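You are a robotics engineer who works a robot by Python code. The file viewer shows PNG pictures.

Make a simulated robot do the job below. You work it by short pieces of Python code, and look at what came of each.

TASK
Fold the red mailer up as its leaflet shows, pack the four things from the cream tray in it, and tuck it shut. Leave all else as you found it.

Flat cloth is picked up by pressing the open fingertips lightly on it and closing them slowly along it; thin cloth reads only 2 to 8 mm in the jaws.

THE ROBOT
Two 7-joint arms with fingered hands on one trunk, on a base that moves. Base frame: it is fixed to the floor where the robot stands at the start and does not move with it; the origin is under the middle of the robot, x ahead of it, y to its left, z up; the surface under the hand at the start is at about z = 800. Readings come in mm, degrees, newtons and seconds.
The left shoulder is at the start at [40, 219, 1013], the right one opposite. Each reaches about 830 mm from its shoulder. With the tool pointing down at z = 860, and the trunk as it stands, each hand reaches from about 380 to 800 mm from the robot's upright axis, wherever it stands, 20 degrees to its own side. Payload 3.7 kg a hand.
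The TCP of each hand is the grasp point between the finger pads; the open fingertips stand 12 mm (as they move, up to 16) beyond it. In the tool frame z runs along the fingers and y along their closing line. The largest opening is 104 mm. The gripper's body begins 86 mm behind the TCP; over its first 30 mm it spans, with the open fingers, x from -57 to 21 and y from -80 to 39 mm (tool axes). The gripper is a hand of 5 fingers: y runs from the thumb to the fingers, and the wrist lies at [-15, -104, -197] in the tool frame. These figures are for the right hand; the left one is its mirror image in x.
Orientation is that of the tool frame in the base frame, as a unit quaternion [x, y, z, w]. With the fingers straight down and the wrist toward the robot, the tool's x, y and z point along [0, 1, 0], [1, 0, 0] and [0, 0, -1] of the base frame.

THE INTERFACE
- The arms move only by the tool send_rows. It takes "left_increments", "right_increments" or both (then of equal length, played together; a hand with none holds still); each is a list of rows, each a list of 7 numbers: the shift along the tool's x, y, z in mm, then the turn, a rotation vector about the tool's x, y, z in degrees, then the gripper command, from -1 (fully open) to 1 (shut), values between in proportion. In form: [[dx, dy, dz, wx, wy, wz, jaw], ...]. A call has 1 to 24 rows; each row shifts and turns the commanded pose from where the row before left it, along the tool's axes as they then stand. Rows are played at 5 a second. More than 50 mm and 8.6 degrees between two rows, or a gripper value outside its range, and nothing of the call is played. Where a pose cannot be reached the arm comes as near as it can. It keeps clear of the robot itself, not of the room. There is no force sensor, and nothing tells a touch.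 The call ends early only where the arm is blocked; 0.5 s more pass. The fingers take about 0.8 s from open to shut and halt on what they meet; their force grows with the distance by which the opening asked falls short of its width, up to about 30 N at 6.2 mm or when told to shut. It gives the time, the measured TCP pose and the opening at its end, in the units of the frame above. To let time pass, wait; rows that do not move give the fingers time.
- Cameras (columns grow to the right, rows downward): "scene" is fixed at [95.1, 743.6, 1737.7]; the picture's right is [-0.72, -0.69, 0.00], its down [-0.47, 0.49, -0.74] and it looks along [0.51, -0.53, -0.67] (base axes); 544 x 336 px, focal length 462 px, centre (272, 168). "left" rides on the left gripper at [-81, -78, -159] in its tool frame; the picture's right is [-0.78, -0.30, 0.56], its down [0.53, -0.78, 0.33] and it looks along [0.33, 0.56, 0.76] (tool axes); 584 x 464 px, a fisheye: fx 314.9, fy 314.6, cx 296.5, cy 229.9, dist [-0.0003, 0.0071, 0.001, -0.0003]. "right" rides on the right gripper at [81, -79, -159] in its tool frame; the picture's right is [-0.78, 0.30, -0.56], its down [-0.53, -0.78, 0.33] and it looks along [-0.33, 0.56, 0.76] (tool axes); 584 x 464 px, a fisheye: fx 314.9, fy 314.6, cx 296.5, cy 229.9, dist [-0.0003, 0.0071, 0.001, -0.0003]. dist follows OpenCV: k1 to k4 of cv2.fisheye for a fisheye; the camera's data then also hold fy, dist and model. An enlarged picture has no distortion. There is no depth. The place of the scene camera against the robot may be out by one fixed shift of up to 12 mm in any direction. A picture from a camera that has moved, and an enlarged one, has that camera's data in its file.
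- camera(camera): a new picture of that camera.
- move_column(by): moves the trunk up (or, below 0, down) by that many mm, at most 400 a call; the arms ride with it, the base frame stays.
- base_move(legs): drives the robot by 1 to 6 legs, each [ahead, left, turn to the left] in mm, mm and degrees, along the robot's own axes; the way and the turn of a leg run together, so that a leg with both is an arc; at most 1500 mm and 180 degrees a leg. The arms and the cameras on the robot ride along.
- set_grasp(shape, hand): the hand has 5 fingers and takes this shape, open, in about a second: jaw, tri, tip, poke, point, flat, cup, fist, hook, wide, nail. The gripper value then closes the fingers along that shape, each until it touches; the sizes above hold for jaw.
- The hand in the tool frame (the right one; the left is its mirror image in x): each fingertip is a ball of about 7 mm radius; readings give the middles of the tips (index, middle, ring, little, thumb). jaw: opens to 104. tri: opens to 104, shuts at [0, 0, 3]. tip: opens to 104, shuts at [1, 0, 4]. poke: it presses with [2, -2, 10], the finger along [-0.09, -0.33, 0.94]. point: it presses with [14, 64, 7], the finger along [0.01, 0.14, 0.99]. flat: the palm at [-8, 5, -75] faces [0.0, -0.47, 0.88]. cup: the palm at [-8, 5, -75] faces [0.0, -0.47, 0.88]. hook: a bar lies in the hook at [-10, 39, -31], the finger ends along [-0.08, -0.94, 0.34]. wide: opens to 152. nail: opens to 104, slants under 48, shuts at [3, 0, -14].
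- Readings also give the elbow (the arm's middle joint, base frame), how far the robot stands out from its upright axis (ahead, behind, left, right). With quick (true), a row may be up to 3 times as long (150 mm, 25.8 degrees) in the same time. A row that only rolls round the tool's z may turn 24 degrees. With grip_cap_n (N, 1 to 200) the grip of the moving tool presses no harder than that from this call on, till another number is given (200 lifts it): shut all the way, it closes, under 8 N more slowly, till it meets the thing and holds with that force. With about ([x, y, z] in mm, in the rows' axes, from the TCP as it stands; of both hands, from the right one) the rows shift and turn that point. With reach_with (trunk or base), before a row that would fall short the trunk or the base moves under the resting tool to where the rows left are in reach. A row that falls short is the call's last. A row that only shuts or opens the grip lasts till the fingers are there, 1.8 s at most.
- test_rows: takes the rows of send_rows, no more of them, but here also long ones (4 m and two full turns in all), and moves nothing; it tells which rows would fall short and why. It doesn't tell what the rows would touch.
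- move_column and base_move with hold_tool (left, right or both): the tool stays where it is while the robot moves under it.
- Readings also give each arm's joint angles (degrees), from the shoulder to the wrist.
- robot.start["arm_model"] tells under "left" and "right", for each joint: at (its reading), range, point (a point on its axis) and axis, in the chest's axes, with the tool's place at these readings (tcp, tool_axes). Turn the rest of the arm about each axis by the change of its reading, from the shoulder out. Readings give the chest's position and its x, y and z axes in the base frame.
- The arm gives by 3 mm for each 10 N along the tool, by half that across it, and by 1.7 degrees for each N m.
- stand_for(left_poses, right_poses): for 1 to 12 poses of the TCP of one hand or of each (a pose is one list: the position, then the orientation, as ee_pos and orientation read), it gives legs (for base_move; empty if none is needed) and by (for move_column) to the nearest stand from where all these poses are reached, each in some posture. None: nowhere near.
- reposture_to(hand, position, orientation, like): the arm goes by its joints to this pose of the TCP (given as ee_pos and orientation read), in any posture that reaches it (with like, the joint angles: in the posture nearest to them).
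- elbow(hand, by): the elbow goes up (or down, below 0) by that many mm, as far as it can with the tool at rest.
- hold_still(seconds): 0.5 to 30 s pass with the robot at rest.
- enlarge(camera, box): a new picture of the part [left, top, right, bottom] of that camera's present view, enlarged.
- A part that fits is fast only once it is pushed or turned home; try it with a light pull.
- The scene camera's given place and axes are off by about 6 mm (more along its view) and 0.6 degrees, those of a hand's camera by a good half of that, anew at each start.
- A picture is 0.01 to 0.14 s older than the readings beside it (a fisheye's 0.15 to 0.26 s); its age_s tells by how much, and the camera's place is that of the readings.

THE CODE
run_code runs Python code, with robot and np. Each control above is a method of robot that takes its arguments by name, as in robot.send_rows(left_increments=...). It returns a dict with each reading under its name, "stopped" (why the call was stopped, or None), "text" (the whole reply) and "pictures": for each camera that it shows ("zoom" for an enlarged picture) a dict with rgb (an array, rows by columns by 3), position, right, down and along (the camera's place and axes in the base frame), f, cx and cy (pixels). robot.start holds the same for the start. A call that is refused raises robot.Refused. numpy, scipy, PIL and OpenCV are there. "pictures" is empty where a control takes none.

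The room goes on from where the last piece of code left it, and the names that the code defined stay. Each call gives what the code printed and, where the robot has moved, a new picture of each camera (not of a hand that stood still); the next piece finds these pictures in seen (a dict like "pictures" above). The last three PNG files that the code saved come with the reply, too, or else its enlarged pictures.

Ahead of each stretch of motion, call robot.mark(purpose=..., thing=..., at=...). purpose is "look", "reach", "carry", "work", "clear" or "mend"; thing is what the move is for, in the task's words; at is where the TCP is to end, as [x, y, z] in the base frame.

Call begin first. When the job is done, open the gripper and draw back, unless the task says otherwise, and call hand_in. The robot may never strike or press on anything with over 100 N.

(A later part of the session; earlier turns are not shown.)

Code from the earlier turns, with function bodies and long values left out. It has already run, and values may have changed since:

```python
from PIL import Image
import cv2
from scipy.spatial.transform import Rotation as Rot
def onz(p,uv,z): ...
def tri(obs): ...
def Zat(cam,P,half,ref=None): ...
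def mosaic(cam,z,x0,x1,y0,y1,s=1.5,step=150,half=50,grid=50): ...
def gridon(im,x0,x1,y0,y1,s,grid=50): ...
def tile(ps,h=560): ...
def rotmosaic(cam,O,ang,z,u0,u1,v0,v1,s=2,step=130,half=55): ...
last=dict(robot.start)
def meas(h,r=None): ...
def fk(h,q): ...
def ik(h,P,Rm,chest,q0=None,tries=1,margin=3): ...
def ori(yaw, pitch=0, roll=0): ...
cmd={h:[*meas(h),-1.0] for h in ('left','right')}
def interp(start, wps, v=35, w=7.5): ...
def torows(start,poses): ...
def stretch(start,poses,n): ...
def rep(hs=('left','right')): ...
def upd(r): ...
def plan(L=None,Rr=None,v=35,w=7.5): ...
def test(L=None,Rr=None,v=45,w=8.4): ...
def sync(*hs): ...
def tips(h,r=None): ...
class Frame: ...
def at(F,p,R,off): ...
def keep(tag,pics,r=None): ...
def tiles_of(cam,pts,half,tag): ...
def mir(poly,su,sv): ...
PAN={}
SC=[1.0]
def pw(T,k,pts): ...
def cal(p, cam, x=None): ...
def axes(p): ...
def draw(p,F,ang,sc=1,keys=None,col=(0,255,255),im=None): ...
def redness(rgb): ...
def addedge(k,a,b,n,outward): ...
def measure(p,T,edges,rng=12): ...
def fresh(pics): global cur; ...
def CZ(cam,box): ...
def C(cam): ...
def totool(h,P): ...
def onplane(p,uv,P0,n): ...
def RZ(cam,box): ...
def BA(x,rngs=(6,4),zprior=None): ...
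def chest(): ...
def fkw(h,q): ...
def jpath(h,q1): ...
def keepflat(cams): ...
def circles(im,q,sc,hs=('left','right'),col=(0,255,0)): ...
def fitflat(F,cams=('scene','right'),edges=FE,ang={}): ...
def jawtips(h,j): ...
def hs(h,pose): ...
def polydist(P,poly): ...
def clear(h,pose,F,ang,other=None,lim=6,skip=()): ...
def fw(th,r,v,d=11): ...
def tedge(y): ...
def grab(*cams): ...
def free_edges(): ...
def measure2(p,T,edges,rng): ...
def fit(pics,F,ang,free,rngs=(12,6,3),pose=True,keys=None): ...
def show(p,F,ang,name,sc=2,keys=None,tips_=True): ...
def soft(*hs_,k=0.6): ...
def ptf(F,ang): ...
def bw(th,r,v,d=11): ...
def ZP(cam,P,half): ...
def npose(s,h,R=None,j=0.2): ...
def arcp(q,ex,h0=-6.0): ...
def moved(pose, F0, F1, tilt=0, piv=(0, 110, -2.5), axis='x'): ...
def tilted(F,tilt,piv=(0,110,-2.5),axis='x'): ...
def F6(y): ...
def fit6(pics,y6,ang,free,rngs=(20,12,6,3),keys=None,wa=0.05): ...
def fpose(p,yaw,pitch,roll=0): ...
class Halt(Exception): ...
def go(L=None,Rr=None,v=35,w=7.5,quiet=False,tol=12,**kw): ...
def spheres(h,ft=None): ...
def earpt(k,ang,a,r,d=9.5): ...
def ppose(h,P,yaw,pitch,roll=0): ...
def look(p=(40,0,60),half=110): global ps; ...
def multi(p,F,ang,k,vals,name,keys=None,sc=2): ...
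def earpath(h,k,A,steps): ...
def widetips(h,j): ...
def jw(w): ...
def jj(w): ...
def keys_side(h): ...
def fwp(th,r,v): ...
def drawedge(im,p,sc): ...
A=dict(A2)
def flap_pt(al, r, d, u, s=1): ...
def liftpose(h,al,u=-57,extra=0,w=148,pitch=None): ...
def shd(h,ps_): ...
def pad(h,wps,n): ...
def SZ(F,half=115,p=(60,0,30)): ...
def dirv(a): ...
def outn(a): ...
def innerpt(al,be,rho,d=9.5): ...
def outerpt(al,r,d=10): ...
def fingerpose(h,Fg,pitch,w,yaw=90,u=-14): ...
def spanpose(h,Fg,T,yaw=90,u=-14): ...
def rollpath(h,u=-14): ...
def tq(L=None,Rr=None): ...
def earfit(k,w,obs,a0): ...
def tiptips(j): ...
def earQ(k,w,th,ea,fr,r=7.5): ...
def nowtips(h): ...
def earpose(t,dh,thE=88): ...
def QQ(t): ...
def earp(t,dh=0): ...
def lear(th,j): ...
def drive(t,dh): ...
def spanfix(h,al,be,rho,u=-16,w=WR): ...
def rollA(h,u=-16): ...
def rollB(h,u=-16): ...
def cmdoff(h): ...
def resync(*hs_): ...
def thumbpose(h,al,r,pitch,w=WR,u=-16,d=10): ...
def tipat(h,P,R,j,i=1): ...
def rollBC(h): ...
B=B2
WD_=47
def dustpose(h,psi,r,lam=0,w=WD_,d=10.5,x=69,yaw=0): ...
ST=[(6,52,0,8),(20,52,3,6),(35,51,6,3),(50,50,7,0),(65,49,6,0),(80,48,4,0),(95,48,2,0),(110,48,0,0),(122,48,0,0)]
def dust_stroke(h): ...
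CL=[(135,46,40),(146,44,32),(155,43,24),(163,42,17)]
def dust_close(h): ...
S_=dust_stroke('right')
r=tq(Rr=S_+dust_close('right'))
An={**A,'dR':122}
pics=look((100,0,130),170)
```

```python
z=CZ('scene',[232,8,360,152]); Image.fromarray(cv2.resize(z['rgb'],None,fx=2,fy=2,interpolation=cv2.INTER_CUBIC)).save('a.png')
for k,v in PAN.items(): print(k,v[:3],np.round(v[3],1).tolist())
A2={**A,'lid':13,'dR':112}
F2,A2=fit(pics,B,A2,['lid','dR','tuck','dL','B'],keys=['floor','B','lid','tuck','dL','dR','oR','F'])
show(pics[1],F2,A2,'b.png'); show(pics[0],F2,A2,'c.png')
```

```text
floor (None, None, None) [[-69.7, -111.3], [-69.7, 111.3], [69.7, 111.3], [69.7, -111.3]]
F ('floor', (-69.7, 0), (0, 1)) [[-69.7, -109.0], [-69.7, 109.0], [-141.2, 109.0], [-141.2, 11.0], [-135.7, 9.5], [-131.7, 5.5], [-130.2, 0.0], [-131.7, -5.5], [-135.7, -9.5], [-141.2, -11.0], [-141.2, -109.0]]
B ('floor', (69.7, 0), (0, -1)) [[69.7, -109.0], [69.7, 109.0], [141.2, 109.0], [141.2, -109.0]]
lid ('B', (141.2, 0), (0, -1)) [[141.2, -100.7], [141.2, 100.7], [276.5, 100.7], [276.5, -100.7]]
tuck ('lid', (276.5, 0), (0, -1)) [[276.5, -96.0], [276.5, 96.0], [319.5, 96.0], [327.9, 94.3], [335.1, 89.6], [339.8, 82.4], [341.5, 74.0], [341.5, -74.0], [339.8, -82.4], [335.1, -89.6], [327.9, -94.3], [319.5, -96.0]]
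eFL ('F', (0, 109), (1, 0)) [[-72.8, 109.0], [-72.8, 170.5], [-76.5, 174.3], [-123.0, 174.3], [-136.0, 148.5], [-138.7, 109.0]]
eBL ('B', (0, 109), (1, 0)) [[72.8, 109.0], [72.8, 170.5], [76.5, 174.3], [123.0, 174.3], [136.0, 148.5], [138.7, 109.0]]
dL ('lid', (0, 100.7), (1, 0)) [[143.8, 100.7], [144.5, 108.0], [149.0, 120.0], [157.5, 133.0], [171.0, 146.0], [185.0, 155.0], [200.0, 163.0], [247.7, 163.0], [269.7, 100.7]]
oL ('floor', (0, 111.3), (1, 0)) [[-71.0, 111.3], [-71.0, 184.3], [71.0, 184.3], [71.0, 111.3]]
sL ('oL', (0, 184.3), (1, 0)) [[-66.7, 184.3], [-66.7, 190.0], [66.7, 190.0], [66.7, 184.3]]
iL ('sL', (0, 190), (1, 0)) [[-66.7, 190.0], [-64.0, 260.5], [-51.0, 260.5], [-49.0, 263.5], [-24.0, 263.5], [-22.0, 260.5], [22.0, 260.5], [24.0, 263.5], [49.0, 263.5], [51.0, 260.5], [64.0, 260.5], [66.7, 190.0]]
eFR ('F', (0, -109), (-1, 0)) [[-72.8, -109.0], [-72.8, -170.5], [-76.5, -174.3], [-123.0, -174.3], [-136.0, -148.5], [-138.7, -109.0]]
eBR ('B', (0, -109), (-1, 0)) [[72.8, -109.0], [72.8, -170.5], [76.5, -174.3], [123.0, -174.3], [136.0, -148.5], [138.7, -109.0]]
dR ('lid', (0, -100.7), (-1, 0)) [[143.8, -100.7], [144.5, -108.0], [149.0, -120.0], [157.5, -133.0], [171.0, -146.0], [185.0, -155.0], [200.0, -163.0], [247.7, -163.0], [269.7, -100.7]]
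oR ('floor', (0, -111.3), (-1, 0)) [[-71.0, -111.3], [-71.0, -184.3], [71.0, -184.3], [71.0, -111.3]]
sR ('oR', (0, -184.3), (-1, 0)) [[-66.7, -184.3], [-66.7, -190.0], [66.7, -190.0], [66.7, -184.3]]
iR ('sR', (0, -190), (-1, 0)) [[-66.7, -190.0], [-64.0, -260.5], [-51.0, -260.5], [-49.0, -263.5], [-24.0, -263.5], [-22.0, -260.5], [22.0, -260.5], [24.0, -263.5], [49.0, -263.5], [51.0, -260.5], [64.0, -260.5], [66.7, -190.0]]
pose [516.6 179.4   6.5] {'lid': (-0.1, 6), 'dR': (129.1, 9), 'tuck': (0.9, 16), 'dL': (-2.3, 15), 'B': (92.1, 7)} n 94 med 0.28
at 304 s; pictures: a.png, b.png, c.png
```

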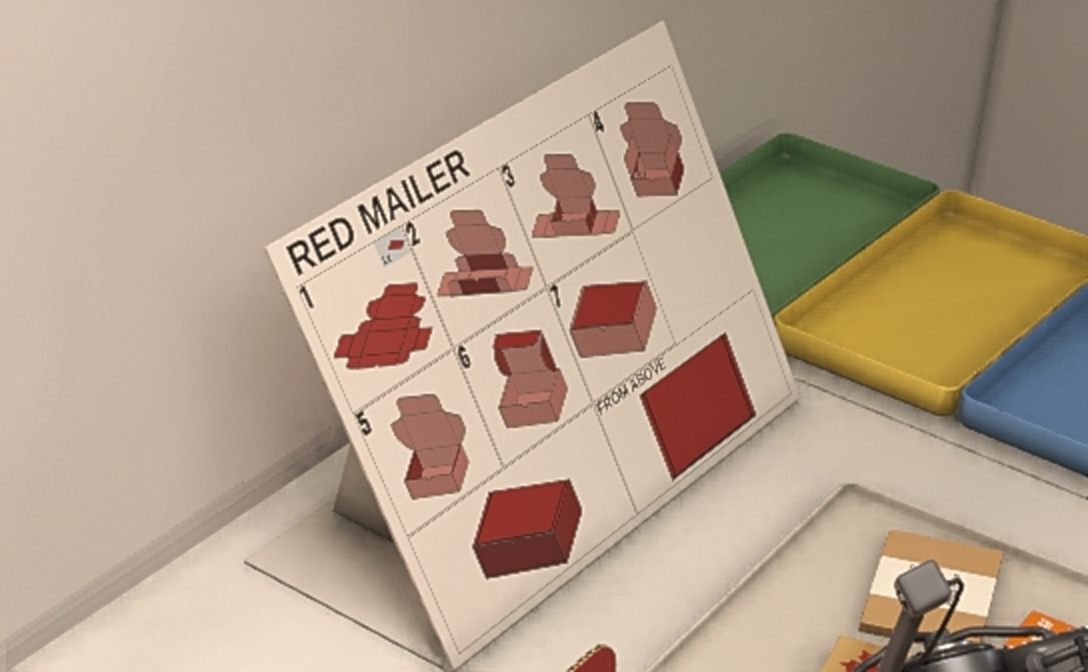

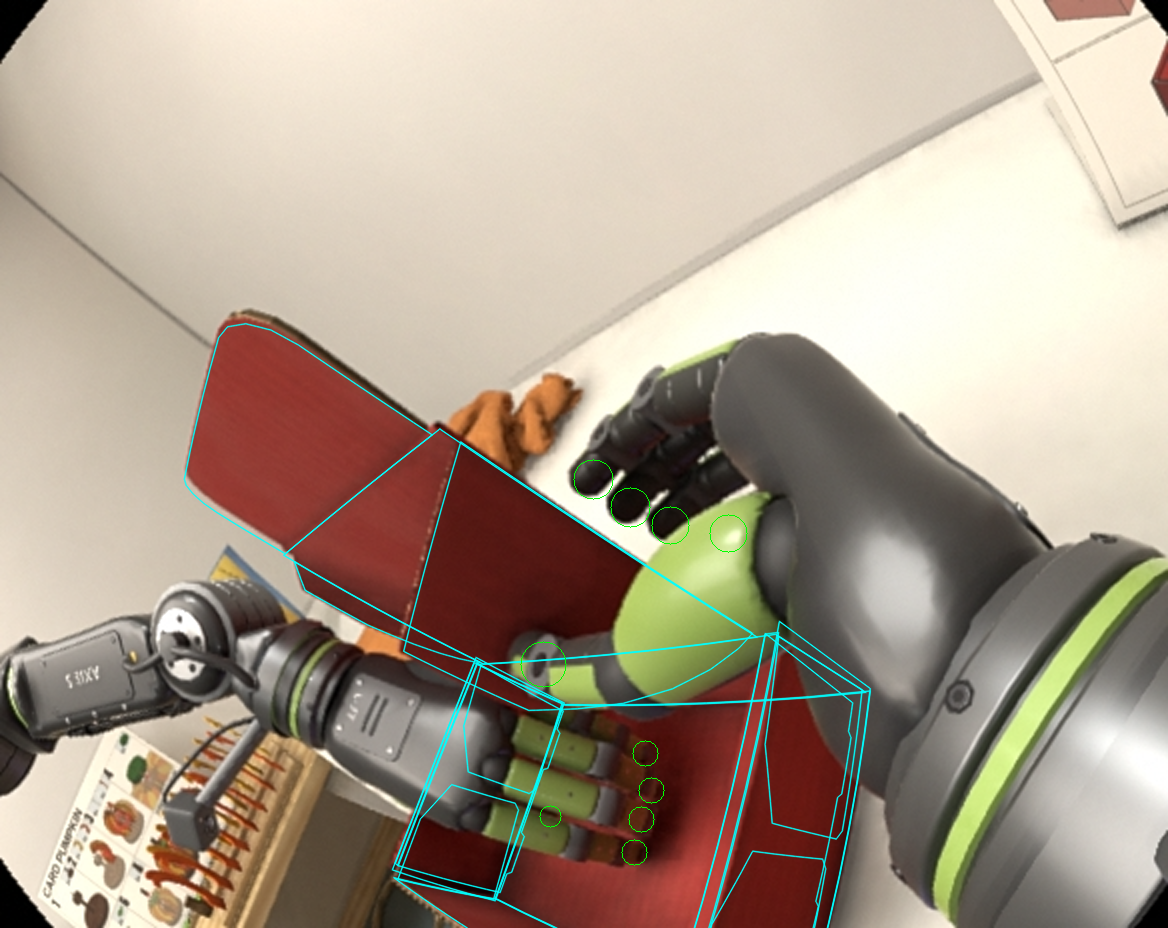

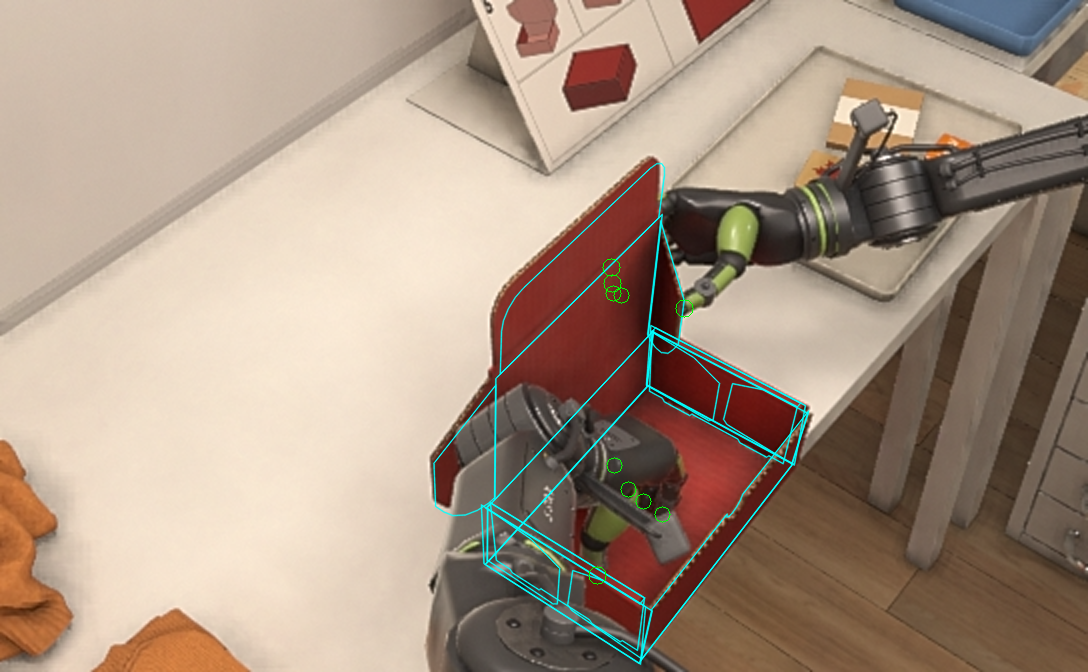

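```python
wp=dust_close('right')
robot.mark(purpose='work',thing='right dust flap of the red mailer',at=list(map(float,wp[-1][0])))
r=go(Rr=wp,grip_cap_n=14)
pics=look((100,0,130),170)
A2={**A,'B':88,'lid':0,'dR':160}
F2,A2=fit(pics,B,A2,['lid','dR','tuck','dL','B'],keys=['floor','B','lid','tuck','dL','dR','oR','F'])
show(pics[1],F2,A2,'b.png'); show(pics[2],F2,A2,'c.png'); show(pics[0],F2,A2,'a.png')
```

```text
right tcp [594.4 121.4 942.1] err [ 0.3 -0.8 -1.7] rot [0.3 0.  0.2] w 31.8 q [ 67  45 -90  87  34  16 126] elb [ 306 -284 1032]
pose [517.2 179.4   6.3] {'lid': (-4.6, 6), 'dR': (160.6, 3), 'tuck': (-7.4, 16), 'dL': (-1.1, 14), 'B': (91.6, 8)} n 97 med 0.51
at 306 s; pictures: scene, right, b.png, c.png, a.png
```

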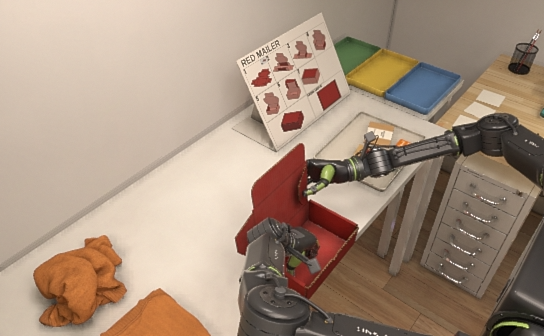

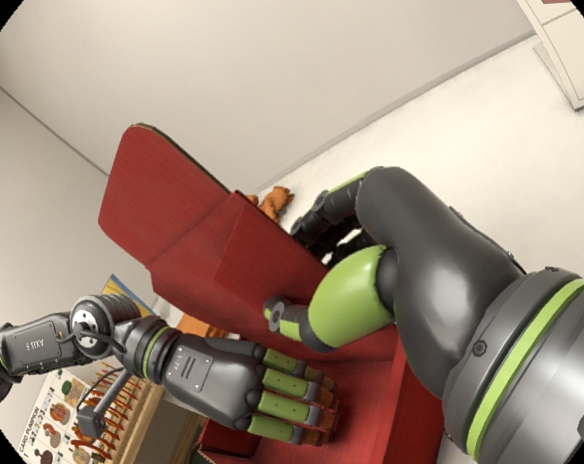

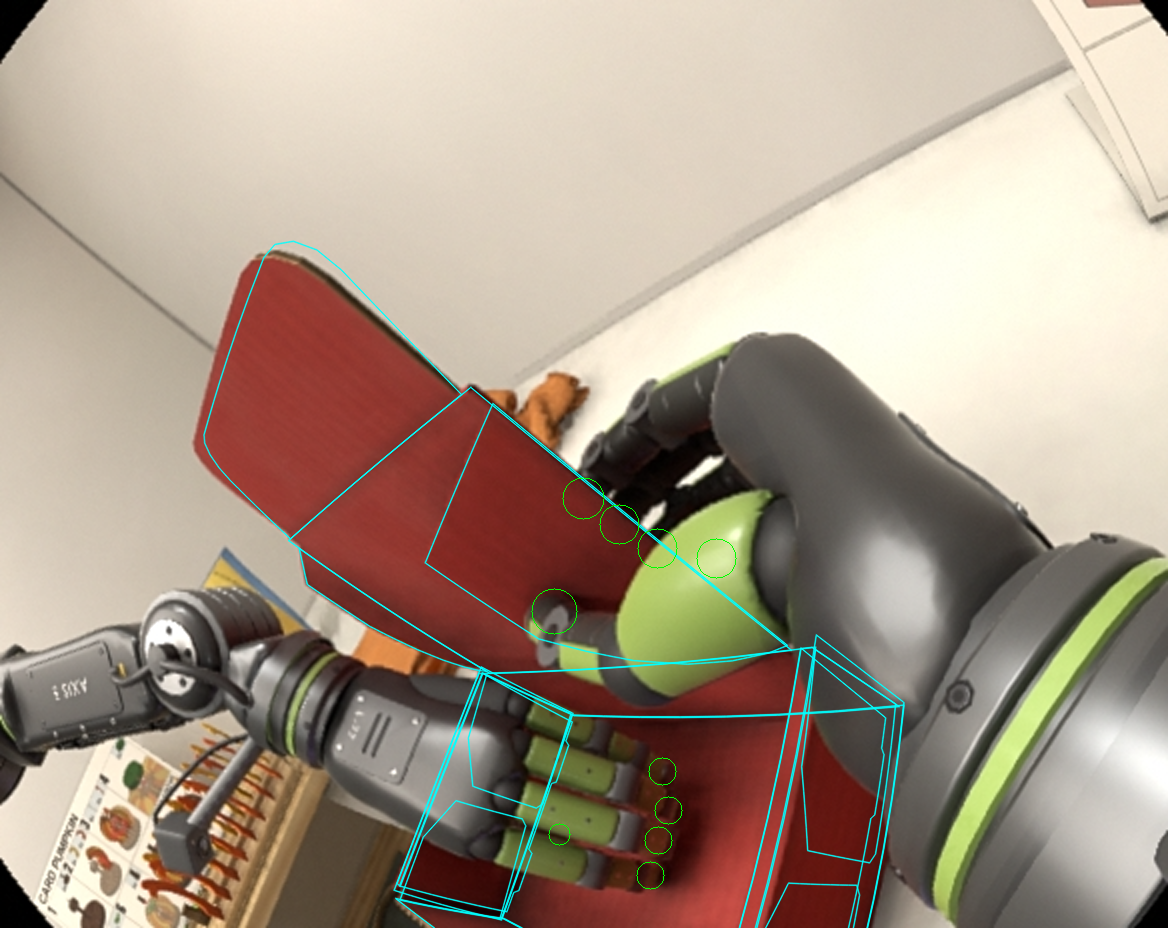

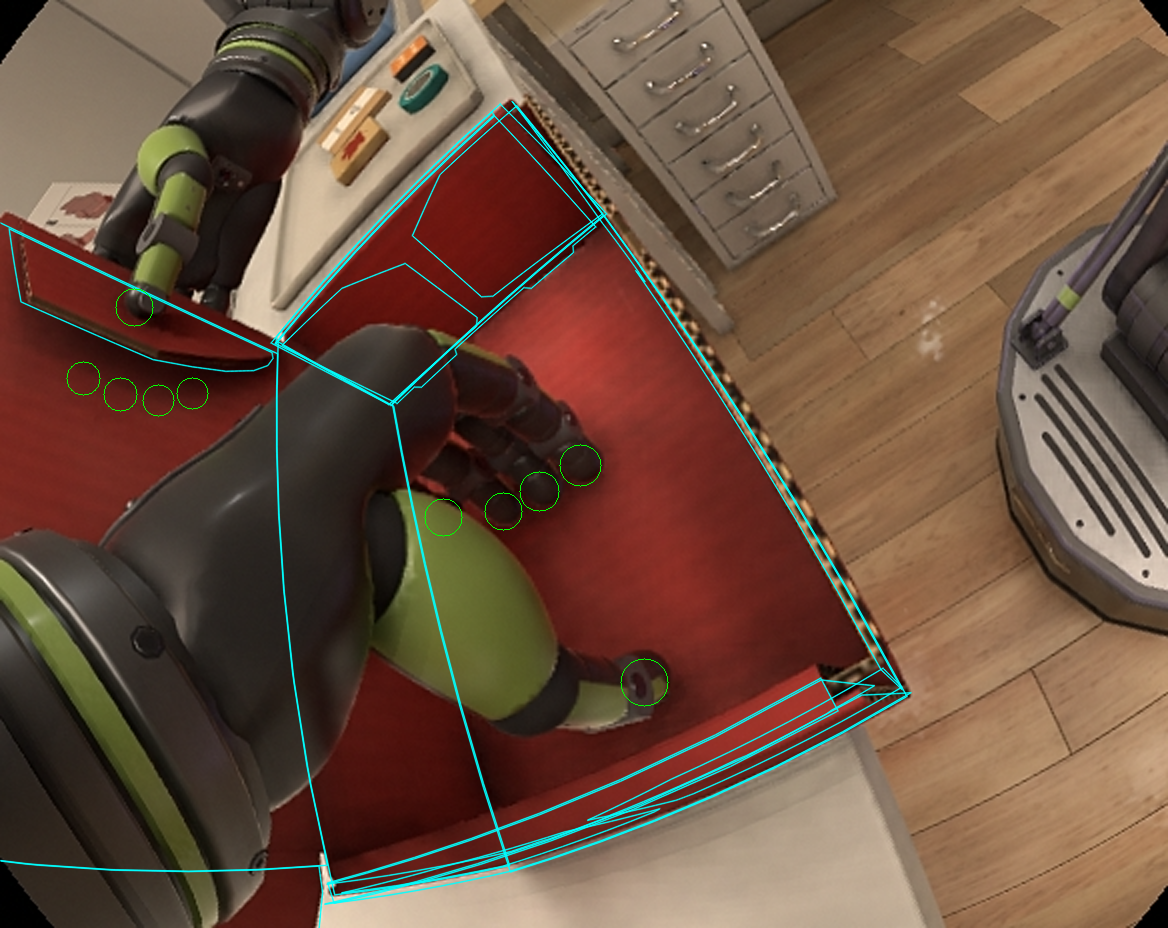

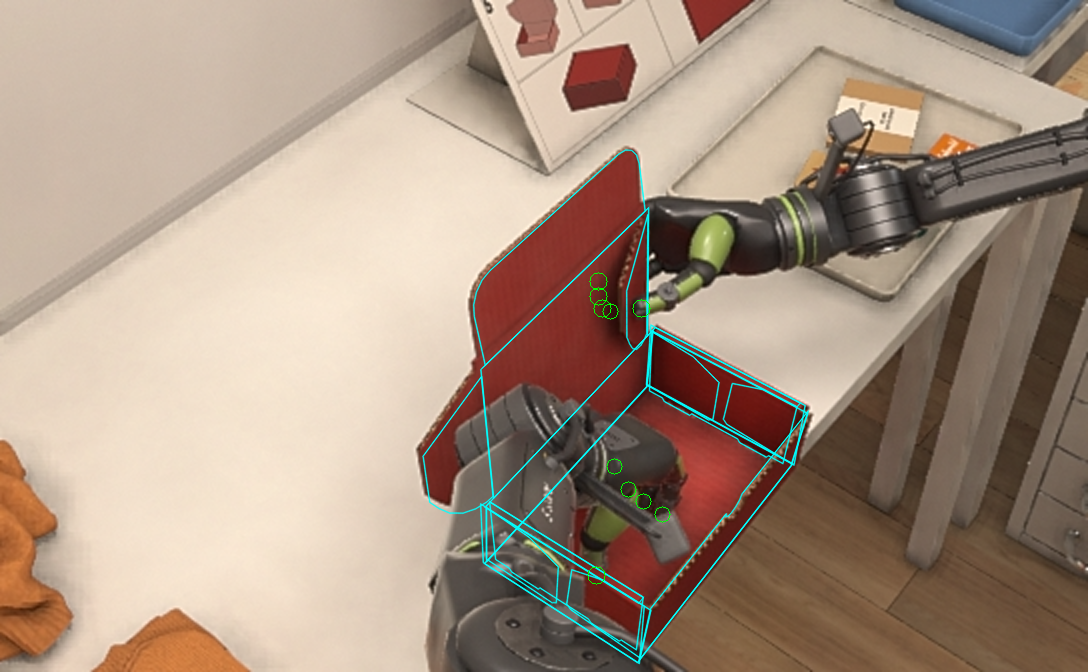

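```python
pics=look((100,0,130),170)
print(last['right_fingertips'], last['right_grip_width'])
print(np.round(B.b(np.array(nowtips('right'))),1))
for d0 in (145,152,160):
    A2={**A,'B':86,'lid':0,'dR':d0}
    F2,A2=fit(pics,B,A2,['lid','dR','tuck','dL','B'],keys=['floor','B','lid','tuck','dL','dR','oR','F'],rngs=(6,3,2))
zl=ZP('left',B.w([70,-80,140]),70); zs=ZP('scene',B.w([70,-80,140]),70); zr=ZP('right',B.w([70,-60,140]),70)
F2,A2=fit(pics+[zl,zs,zr],F2,A2,['lid','dR','tuck','dL','B'],keys=['floor','B','lid','tuck','dL','dR','oR','F'],rngs=(8,4,2))
show(zl,F2,A2,'a.png');show(zs,F2,A2,'b.png');show(zr,F2,A2,'c.png')
```

```text
[[5.6, 20.8, 2.1], [-10.6, 20.8, 3.1], [-26.6, 19.3, 0.6], [-42.8, 21.0, -12.2], [1.3, -18.5, 2.2]] 31.8
[[ 87.3 -63.7 145.9]
 [ 88.2 -64.8 128.9]
 [ 87.  -66.7 111.9]
 [ 88.6 -80.9  98.9]
 [ 66.  -65.6 140.9]]
pose [515.  178.1   5.4] {'lid': (-4.8, 8), 'dR': (160.3, 7), 'tuck': (1.0, 33), 'dL': (1.1, 19), 'B': (88.1, 7)} n 109 med 0.23
pose [515.  178.1   5.4] {'lid': (-4.8, 8), 'dR': (169.4, 7), 'tuck': (1.0, 33), 'dL': (1.1, 19), 'B': (88.1, 7)} n 108 med 0.24
pose [515.  178.1   5.4] {'lid': (-4.8, 8), 'dR': (179.0, 7), 'tuck': (1.0, 33), 'dL': (1.1, 19), 'B': (88.1, 7)} n 108 med 0.23
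pose [518.5 178.2   5.4] {'lid': (-7.4, 18), 'dR': (233.5, 10), 'tuck': (1.2, 39), 'dL': (1.2, 24), 'B': (90.8, 2)} n 136 med 0.18
at 306 s; pictures: scene, right, a.png, b.png, c.png
```

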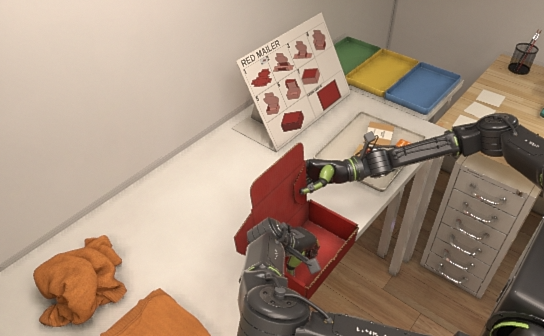

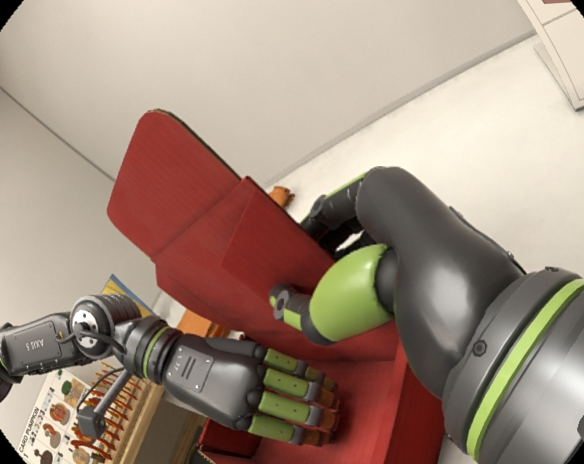

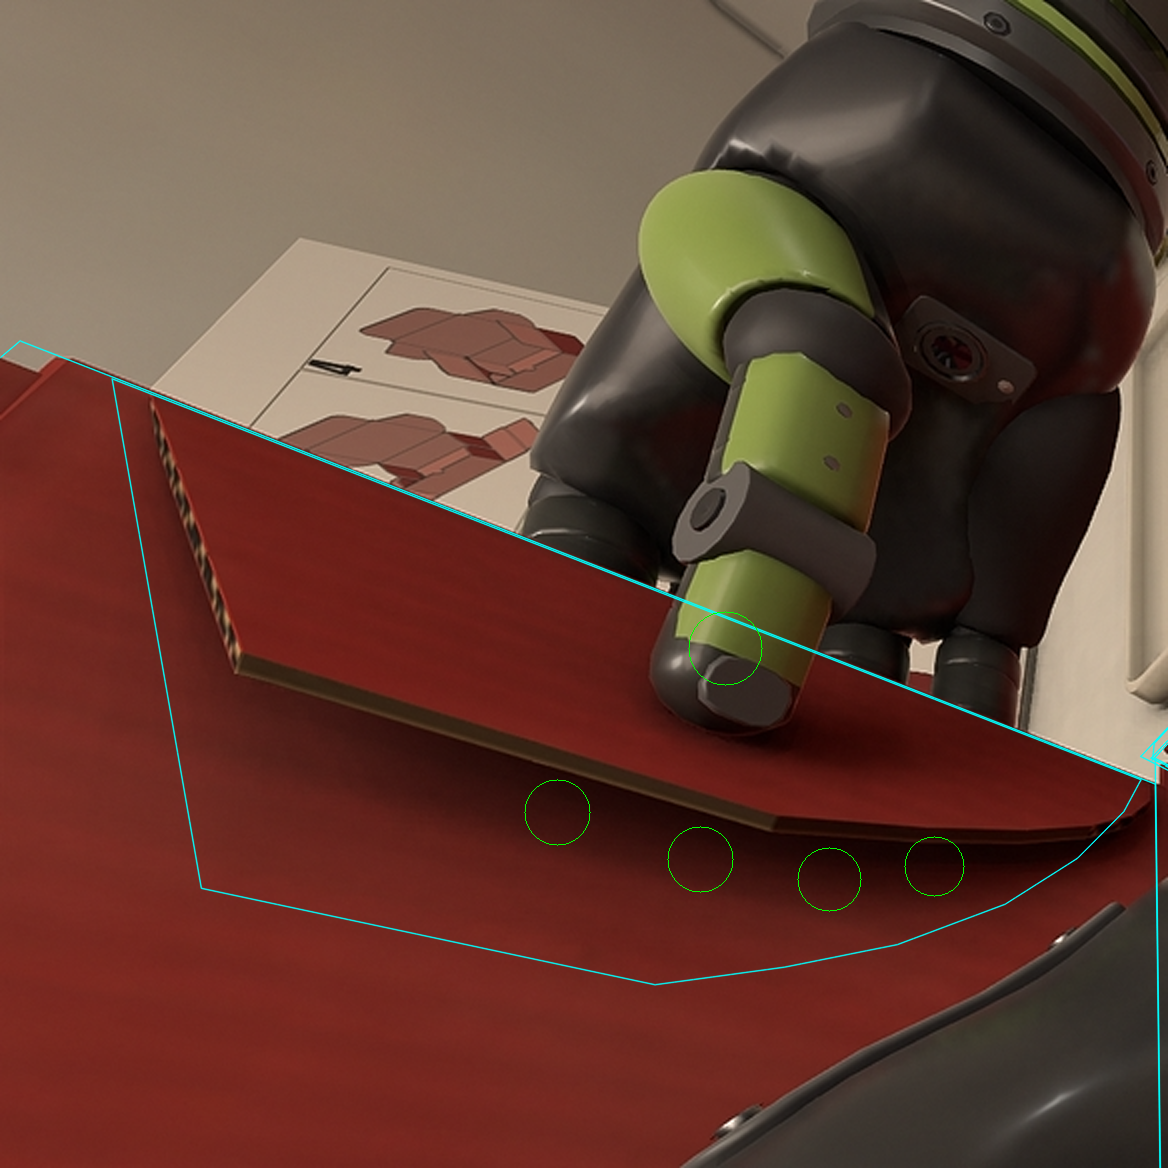

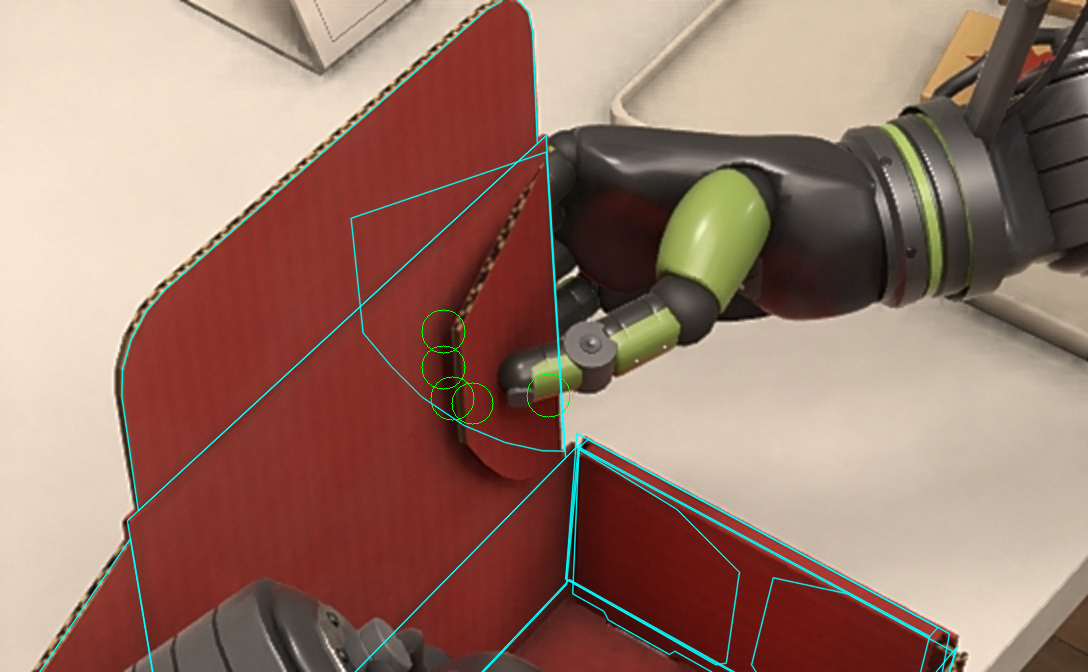

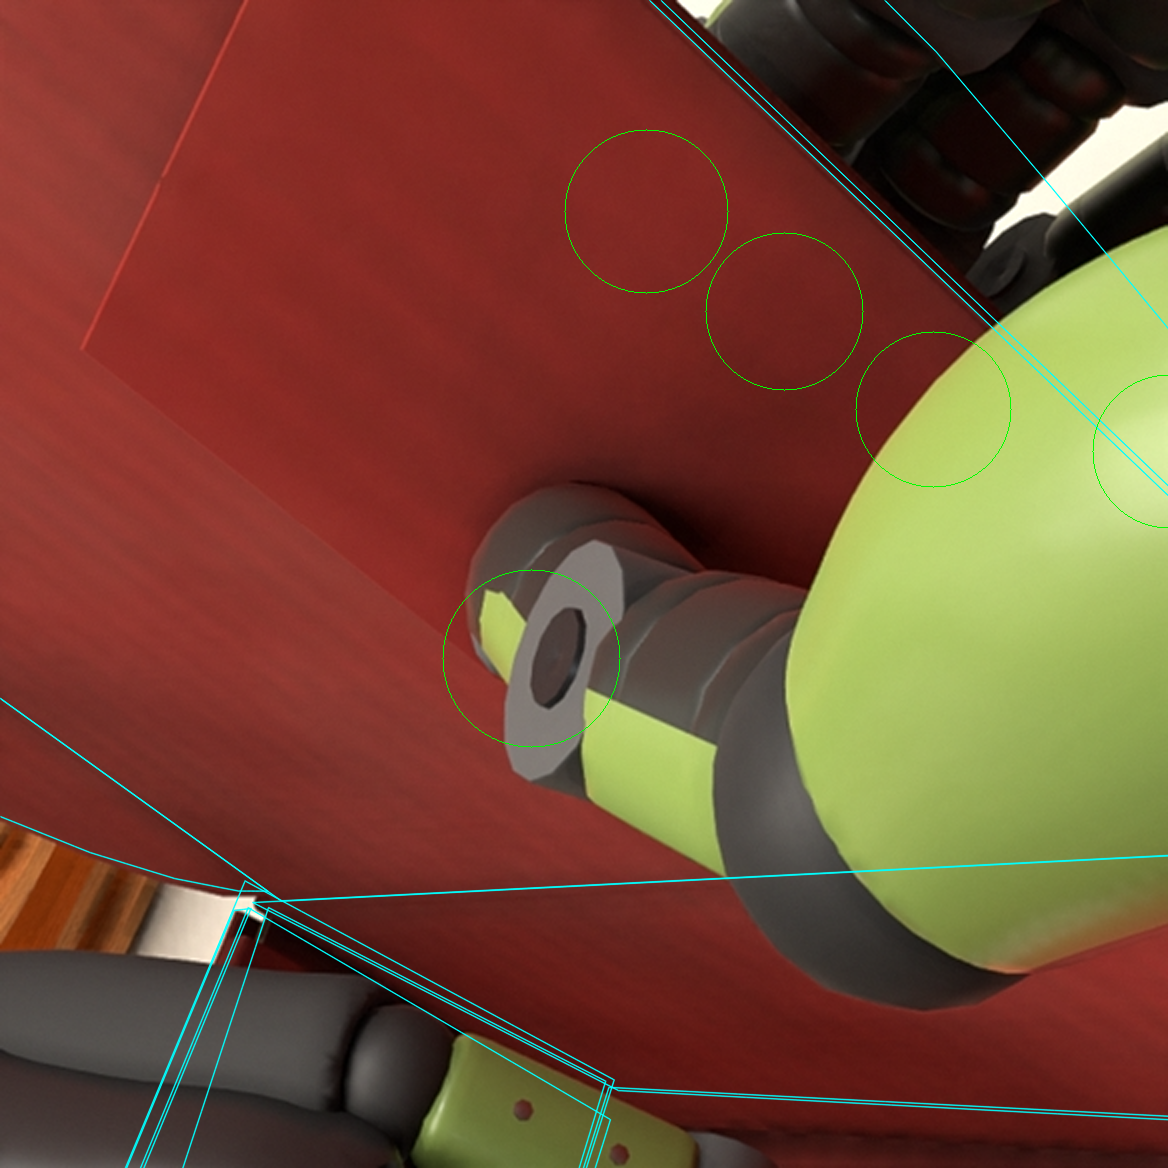

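```python
X,e=tri([(zl,np.array([120,331.])),(zs,np.array([228,163.])),(zr,np.array([41,174.]))]); print(B.b(X),e)
X2,e=tri([(zl,np.array([76,201.])),(zs,np.array([271,83.]))]); print(B.b(X2),e)
```

```text
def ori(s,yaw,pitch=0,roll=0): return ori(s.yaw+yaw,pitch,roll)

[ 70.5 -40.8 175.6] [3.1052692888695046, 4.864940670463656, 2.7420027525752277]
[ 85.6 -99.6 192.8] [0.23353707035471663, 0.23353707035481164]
at 306 s; pictures: none, as the robot has not moved
```

```python
A.update(dR=92,B=85.5,lid=0)
def tuckpose(g,pitch,r=52,v0=-25,w=0,lid=None,roll=0):
    a={**A,'tuck':g}
    if lid is not None: a['lid']=lid
    P=pw(ptf(B,a),'tuck',[[276.5+r/SC[0],v0/SC[0],-1.25]])[0]; R=B.ori(0,pitch,0)*Rot.from_euler('y',roll,degrees=True)
    return (P-R.apply([0,0,3.5]),R,jw(w))
rel=[dustpose('right',135,46,w=42)+(2,),dustpose('right',100,48,w=47)+(1,),dustpose('right',75,52,w=50,d=16)+(1,)]
for w in rel: print(np.round(B.b(w[0]),1))
up=[(B.w([66,-150,175]),B.ori(0,0,75),jw(56)),(B.w([82,-125,262]),B.ori(0,0,45),jw(50)),(B.w([91,-70,300]),B.ori(0,0,16),jw(44)),(B.w([91,-25,292]),B.ori(0,0,0),jw(40))]
print(tq(Rr=rel+up))
for q in interp(cmd['right'],rel+up): print(np.round(B.b(q[0])),clear('right',q,B,A,cmd['left'],lim=10),round(shd('right',q)))
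TK=[(0,0),(15,20),(30,33),(50,48),(70,62),(90,75),(112,85)]
arc=[tuckpose(g,p) for g,p in TK]
print(tq(Rr=rel+up+arc))
for (g,p),q in zip(TK,arc): print(g,np.round(B.b(q[0])),clear('right',q,B,{**A,'tuck':g},cmd['left'],lim=10),round(shd('right',q)),'|',clear('left',cmd['left'],B,{**A,'tuck':g},lim=15,skip=('floor',)))
print(np.round(B.R.inv().apply(B.ori(0,40,0).apply([0,0,1])),2))
```

```text
[ 69.2 -76.8 142.3]
[  62.4 -103.7  143. ]
[  66.8 -130.6  142.8]
('right hand would fall short: row 10, 11, 12, 13, 14, 15, 16 (row 10: joint 3, 7 at its end (1 is at the shoulder); short by 12.0 mm and 4.0 degrees; another posture of th', 16)
[ 72. -71. 142.] lid/index0:4 dR/thumb44:-11 467
[ 69. -77. 142.] lid/index0:7 dR/thumb43:-8 465
[  62. -104.  143.] lid/index0:3 dR/thumb40:-7 463
[  67. -131.  143.]  472
[  66. -140.  159.]  463
[  66. -150.  175.]  455
[  70. -144.  197.]  447
[  74. -137.  218.]  443
[  78. -131.  240.]  444
[  82. -125.  262.]  450
[  84. -111.  271.]  454
[ 86. -97. 281.]  462
[ 89. -84. 290.]  473
[ 91. -70. 300.]  487
[ 91. -55. 297.]  494
[ 91. -40. 295.]  503
[ 91. -25. 292.]  514
('right hand would fall short: row 8, 9, 10, 11, 12, 13, 14, 15, 16, 17, 18, 19, 23, 24 (row 8: joint 3, 7 at its end (1 is at the shoulder); short by 12.0 mm and 4.0 degre', 30)
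0 [ 90. -25. 259.] tuck/thumb40:-1 503 | eFL/thumb46:11 oL/thumb46:13 sL/thumb48:11 iL/thumb46:5 table/middle10:-5
15 [ 75. -25. 258.] tuck/thumb40:-1 424 | eFL/thumb46:11 oL/thumb46:13 sL/thumb48:11 iL/thumb46:5 table/middle10:-5
30 [ 61. -25. 254.] tuck/thumb40:-1 379 | eFL/thumb46:11 oL/thumb46:13 sL/thumb48:11 iL/thumb46:5 table/middle10:-5
50 [ 46. -25. 243.] tuck/thumb40:-1 345 | eFL/thumb46:11 oL/thumb46:13 sL/thumb48:11 iL/thumb46:5 table/middle10:-5
70 [ 35. -25. 227.] tuck/thumb40:-1 342 | tuck/wrist68:13 eFL/thumb46:11 oL/thumb46:13 sL/thumb48:11 iL/thumb46:5 table/middle10:-5
90 [ 30. -25. 209.] tuck/thumb40:-1 366 | tuck/wrist68:7 eFL/thumb46:11 oL/thumb46:13 sL/thumb48:11 iL/thumb46:5 table/middle10:-5
112 [ 32. -25. 189.] tuck/thumb40:-2 404 | tuck/wrist67:-3 eFL/thumb46:11 oL/thumb46:13 sL/thumb48:11 iL/thumb46:5 table/middle10:-5
[ 0.6 -0.  -0.8]
at 306 s; pictures: scene
```

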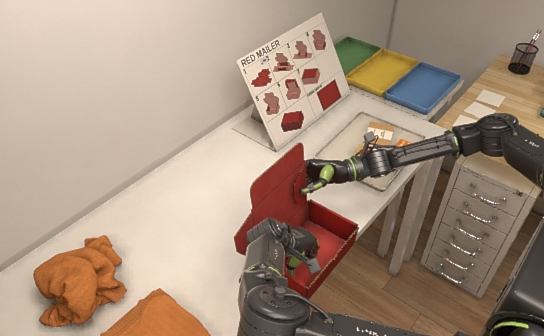

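```python
def tqf(L=None,Rr=None):
    P,n=plan(L,Rr,45,8.4)
    if n>24:
        idx=np.unique(np.round(np.linspace(0,n-1,24)).astype(int)); P={h:[x[i] for i in idx] for h,x in P.items()}
    r=robot.test_rows(**{h+'_increments':torows(cmd[h],x) for h,x in P.items()}); return r['text'].split('\n')[0],n
print(tqf(Rr=rel+up))
am=robot.start['arm_model']['right']
print(am)
print(last['trunk travel left (down, up)'],last['left_joint angles'],last['right_joint angles'])
```

```text
('right hand would fall short: row 10, 11, 12, 13, 14, 15, 16 (row 10: joint 3, 7 at its end (1 is at the shoulder); short by 12.0 mm and 4.0 degrees; another posture of the arm reaches the last pose; with reach_with the robot looks for a place from which the rows are in reach)', 16)
{'at': [86.92, 26.04, -64.48, 86.04, -125.66, 91.95, -128.82], 'range': [[-66.0, 170.0], [-23.0, 147.0], [-147.0, 147.0], [2.0, 144.0], [-164.0, 164.0], [-115.0, 115.0], [-172.0, 172.0]], 'point': [[38.2, -151.7, 0.5], [38.2, -220.2, 0.4], [123.6, -262.0, -4.1], [331.2, -343.3, -6.3], [393.4, -280.2, 30.3], [488.7, -125.3, 111.2], [521.9, -125.2, 67.3]], 'axis': [[0.0, -1.0, -0.0011], [-0.0519, 0.0011, -0.9987], [0.8973, -0.4389, -0.0471], [-0.1421, -0.3881, 0.9106], [0.4789, 0.7782, 0.4064], [-0.621, 0.6275, -0.4697], [0.6038, 0.0009, -0.7971]], 'slides': [False, False, False, False, False, False, False], 'tcp': [593.7, -110.1, -85.8], 'tool_axes': [[0.0, 1.0, 0.0012], [1.0, 0.0, 0.0025], [0.0025, 0.0012, -1.0]]}
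[-360.0, 111.0] [96.7, 27.4, -122.1, 84.3, -42.5, 36.5, 117.1] [67.2, 45.3, -89.5, 87.2, 33.7, 16.3, 125.9]
at 306 s; pictures: scene
```

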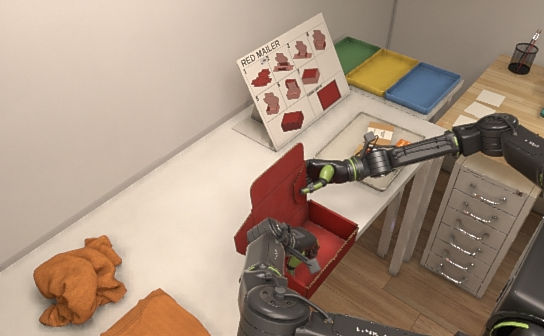

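```python
def fkw(h,q):
    cp,hd=chest(); Cm=Rot.from_euler('z',hd,degrees=True); p,R,_=fk(h,q); return cp+Cm.apply(p),Cm*Rot.from_matrix(R)
ch=chest(); qn=np.array(last['right_joint angles'])
print(np.round(fkw('right',qn)[0]-cmd['right'][0],1))
e,q1,_=ik('right',up[0][0],up[0][1],ch,qn); print(e,np.round(q1))
for q0 in ([90,60,-100,90,55,-92,51],[90,60,-100,90,-125,92,-129]):
    q=np.array(q0,float)
    for ps_ in [up[-1]]+arc:
        e,q,pts=ik('right',ps_[0],ps_[1],ch,q); print(round(e,1),np.round(q),np.round(B.b(pts[3])))
    print()
```

```text
[-0.3 -2.  -0. ]
0.003614112226675584 [  90.   56. -111.   92.   23.   19.  142.]
0.0 [105.  12. -80.  73.  68. -87.  58.] [-161. -279.  404.]
0.0 [102.  14. -82.  77.  66. -86.  61.] [-158. -286.  386.]
0.0 [ 99.  20. -85. 100.  44. -84.  79.] [-165. -321.  371.]
0.0 [ 97.  22. -90. 111.  27. -88.  89.] [-166. -332.  357.]
0.0 [ 93.  22. -98. 119.   5. -95.  98.] [-164. -331.  334.]
0.0 [  89.   20. -108.  120.  -16. -102.  104.] [-160. -320.  310.]
0.0 [  85.   16. -118.  114.  -34. -108.  109.] [-157. -304.  284.]
0.0 [  81.   13. -123.  105.  -45. -112.  114.] [-158. -288.  258.]

0.0 [ 105.   12.  -80.   73. -112.   87. -122.] [-161. -279.  404.]
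0.0 [ 102.   14.  -82.   77. -114.   85. -119.] [-158. -286.  386.]
0.0 [  99.   20.  -85.  100. -136.   84. -101.] [-165. -321.  371.]
0.0 [ 100.   22.  -93.  111. -151.   86.  -89.] [-168. -331.  371.]
0.0 [ 116.   14. -121.  119. -161.   89.  -58.] [-180. -291.  449.]
0.0 [ 125.   -7. -144.  120. -161.  100.  -28.] [-194. -181.  485.]
26.4 [ 117.  -12. -144.  115. -161.  112.  -28.] [-180. -156.  448.]
61.3 [ 114.  -13. -144.  110. -161.  112.  -29.] [-175. -148.  432.]
at 306 s; pictures: none, as the robot has not moved
```

```python
def jpath(h,qa,qb,n,ja,jb):
    return [fkw(h,qa+(qb-qa)*t)+(ja+(jb-ja)*t,) for t in np.linspace(0,1,n+1)[1:]]
outp=(B.w([66,-150,160]),B.ori(0,0,85),jw(52))
e,qa,_=ik('right',outp[0],outp[1],ch,qn); print(np.round(qa))
for tgt in [(B.w([91,-110,305]),B.ori(0,0,25),jw(44)),(B.w([91,-150,290]),B.ori(0,0,30),jw(44))]:
  for q0 in ([100,30,-95,85,40,-60,100],):
    e,qb,_=ik('right',tgt[0],tgt[1],ch,q0); print(e,np.round(qb))
    jp=jpath('right',qa,qb,10,jw(52),jw(44))
    for q in jp: print(np.round(B.b(q[0])),np.round(B.R.inv().apply(q[1].apply([0,0,1])),2),clear('right',q,B,A,cmd['left'],lim=15))
    print(tqf(Rr=rel+[outp]+jp+[up[-1]]))
```

```text
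[ 75.  55. -98.  87.  28.  26. 136.]
0.0035735538379404086 [101.  37. -78.  85.  83. -69.  58.]
[ 103. -150.  182.] [ 0.1  1.  -0.2] 
[ 133. -150.  203.] [ 0.2  0.9 -0.2] 
[ 156. -151.  221.] [ 0.3  0.9 -0.3] 
[ 171. -150.  237.] [ 0.4  0.8 -0.4] 
[ 178. -147.  251.] [ 0.4  0.8 -0.5] 
[ 176. -142.  262.] [ 0.3  0.7 -0.6] 
[ 166. -135.  273.] [ 0.3  0.7 -0.7] 
[ 148. -126.  283.] [ 0.2  0.6 -0.8] 
[ 123. -118.  294.] [ 0.1  0.5 -0.8] 
[  91. -110.  305.] [ 0.   0.4 -0.9] 
('every row is in reach', 21)
0.004111603737135609 [ 97.  44. -76.  87.  87. -64.  54.]
[ 102. -155.  181.] [ 0.1  1.  -0.2] 
[ 131. -162.  200.] [ 0.2  0.9 -0.2] 
[ 152. -168.  217.] [ 0.3  0.9 -0.3] 
[ 166. -172.  231.] [ 0.4  0.8 -0.4] 
[ 173. -174.  242.] [ 0.4  0.8 -0.5] 
[ 171. -174.  252.] [ 0.4  0.7 -0.6] 
[ 162. -170.  261.] [ 0.3  0.7 -0.7] 
[ 145. -164.  269.] [ 0.2  0.6 -0.7] 
[ 121. -157.  279.] [ 0.1  0.6 -0.8] 
[  91. -150.  290.] [ 0.   0.5 -0.9] 
('every row is in reach', 22)
at 306 s; pictures: scene
```

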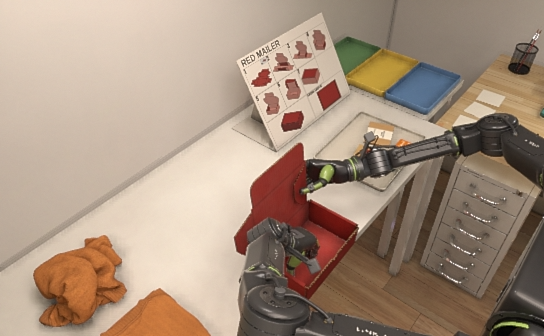

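```python
tgt=(B.w([91,-110,305]),B.ori(0,0,25),jw(44))
e,qb,_=ik('right',tgt[0],tgt[1],ch,[100,30,-95,85,40,-60,100])
jp=jpath('right',qa,qb,10,jw(52),jw(44))
end=(B.w([91,-25,294]),B.ori(0,0,0),jw(40))
best=None
for k in (0.2,0.5,1.0):
    jp2=[]
    for t,q in zip(np.linspace(0,1,11)[1:],jp):
        b=B.b(q[0]); ul=66+(91-66)*t; b[0]=ul+(b[0]-ul)*k; jp2.append((B.w(b),q[1],q[2],1))
    path=rel+[outp]+jp2+[end]
    res=tqf(Rr=path); cl=[clear('right',q,B,A,cmd['left'],lim=10) for q in interp(cmd['right'],path)[4:]]
    print(k,res,[c for c in cl if c])
    if res[0].startswith('every') and not any(cl) and best is None: best=path; kb=k
print(kb)
robot.mark(purpose='reach',thing='tuck flap of the red mailer',at=list(map(float,end[0])))
r=go(Rr=best,grip_cap_n=20)
pics=look((100,0,150),170)
F2,A2=fit(pics,B,A,['lid','dR','tuck','dL'],keys=['floor','B','lid','tuck','dL','dR','oR','F'])
show(pics[1],F2,A2,'b.png'); show(pics[2],F2,A2,'c.png'); show(pics[0],F2,A2,'a.png')
```

```text
0.2 ('every row is in reach', 21) []
0.5 ('every row is in reach', 21) []
1.0 ('every row is in reach', 21) []
0.2
right tcp [ 605.9  163.6 1097.5] err [-1.  -0.2  0.4] rot [ 0.2 -0.2  0.1] w 40.4 q [115  13 -96  74  81 -77  62] elb [ 362 -118 1254]
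pose [516.  178.8   5.5] {'lid': (4.3, 2), 'dR': (87.2, 33), 'tuck': (-1.1, 30), 'dL': (2.4, 25)} n 166 med 0.34
at 311 s; pictures: scene, right, b.png, c.png, a.png
```

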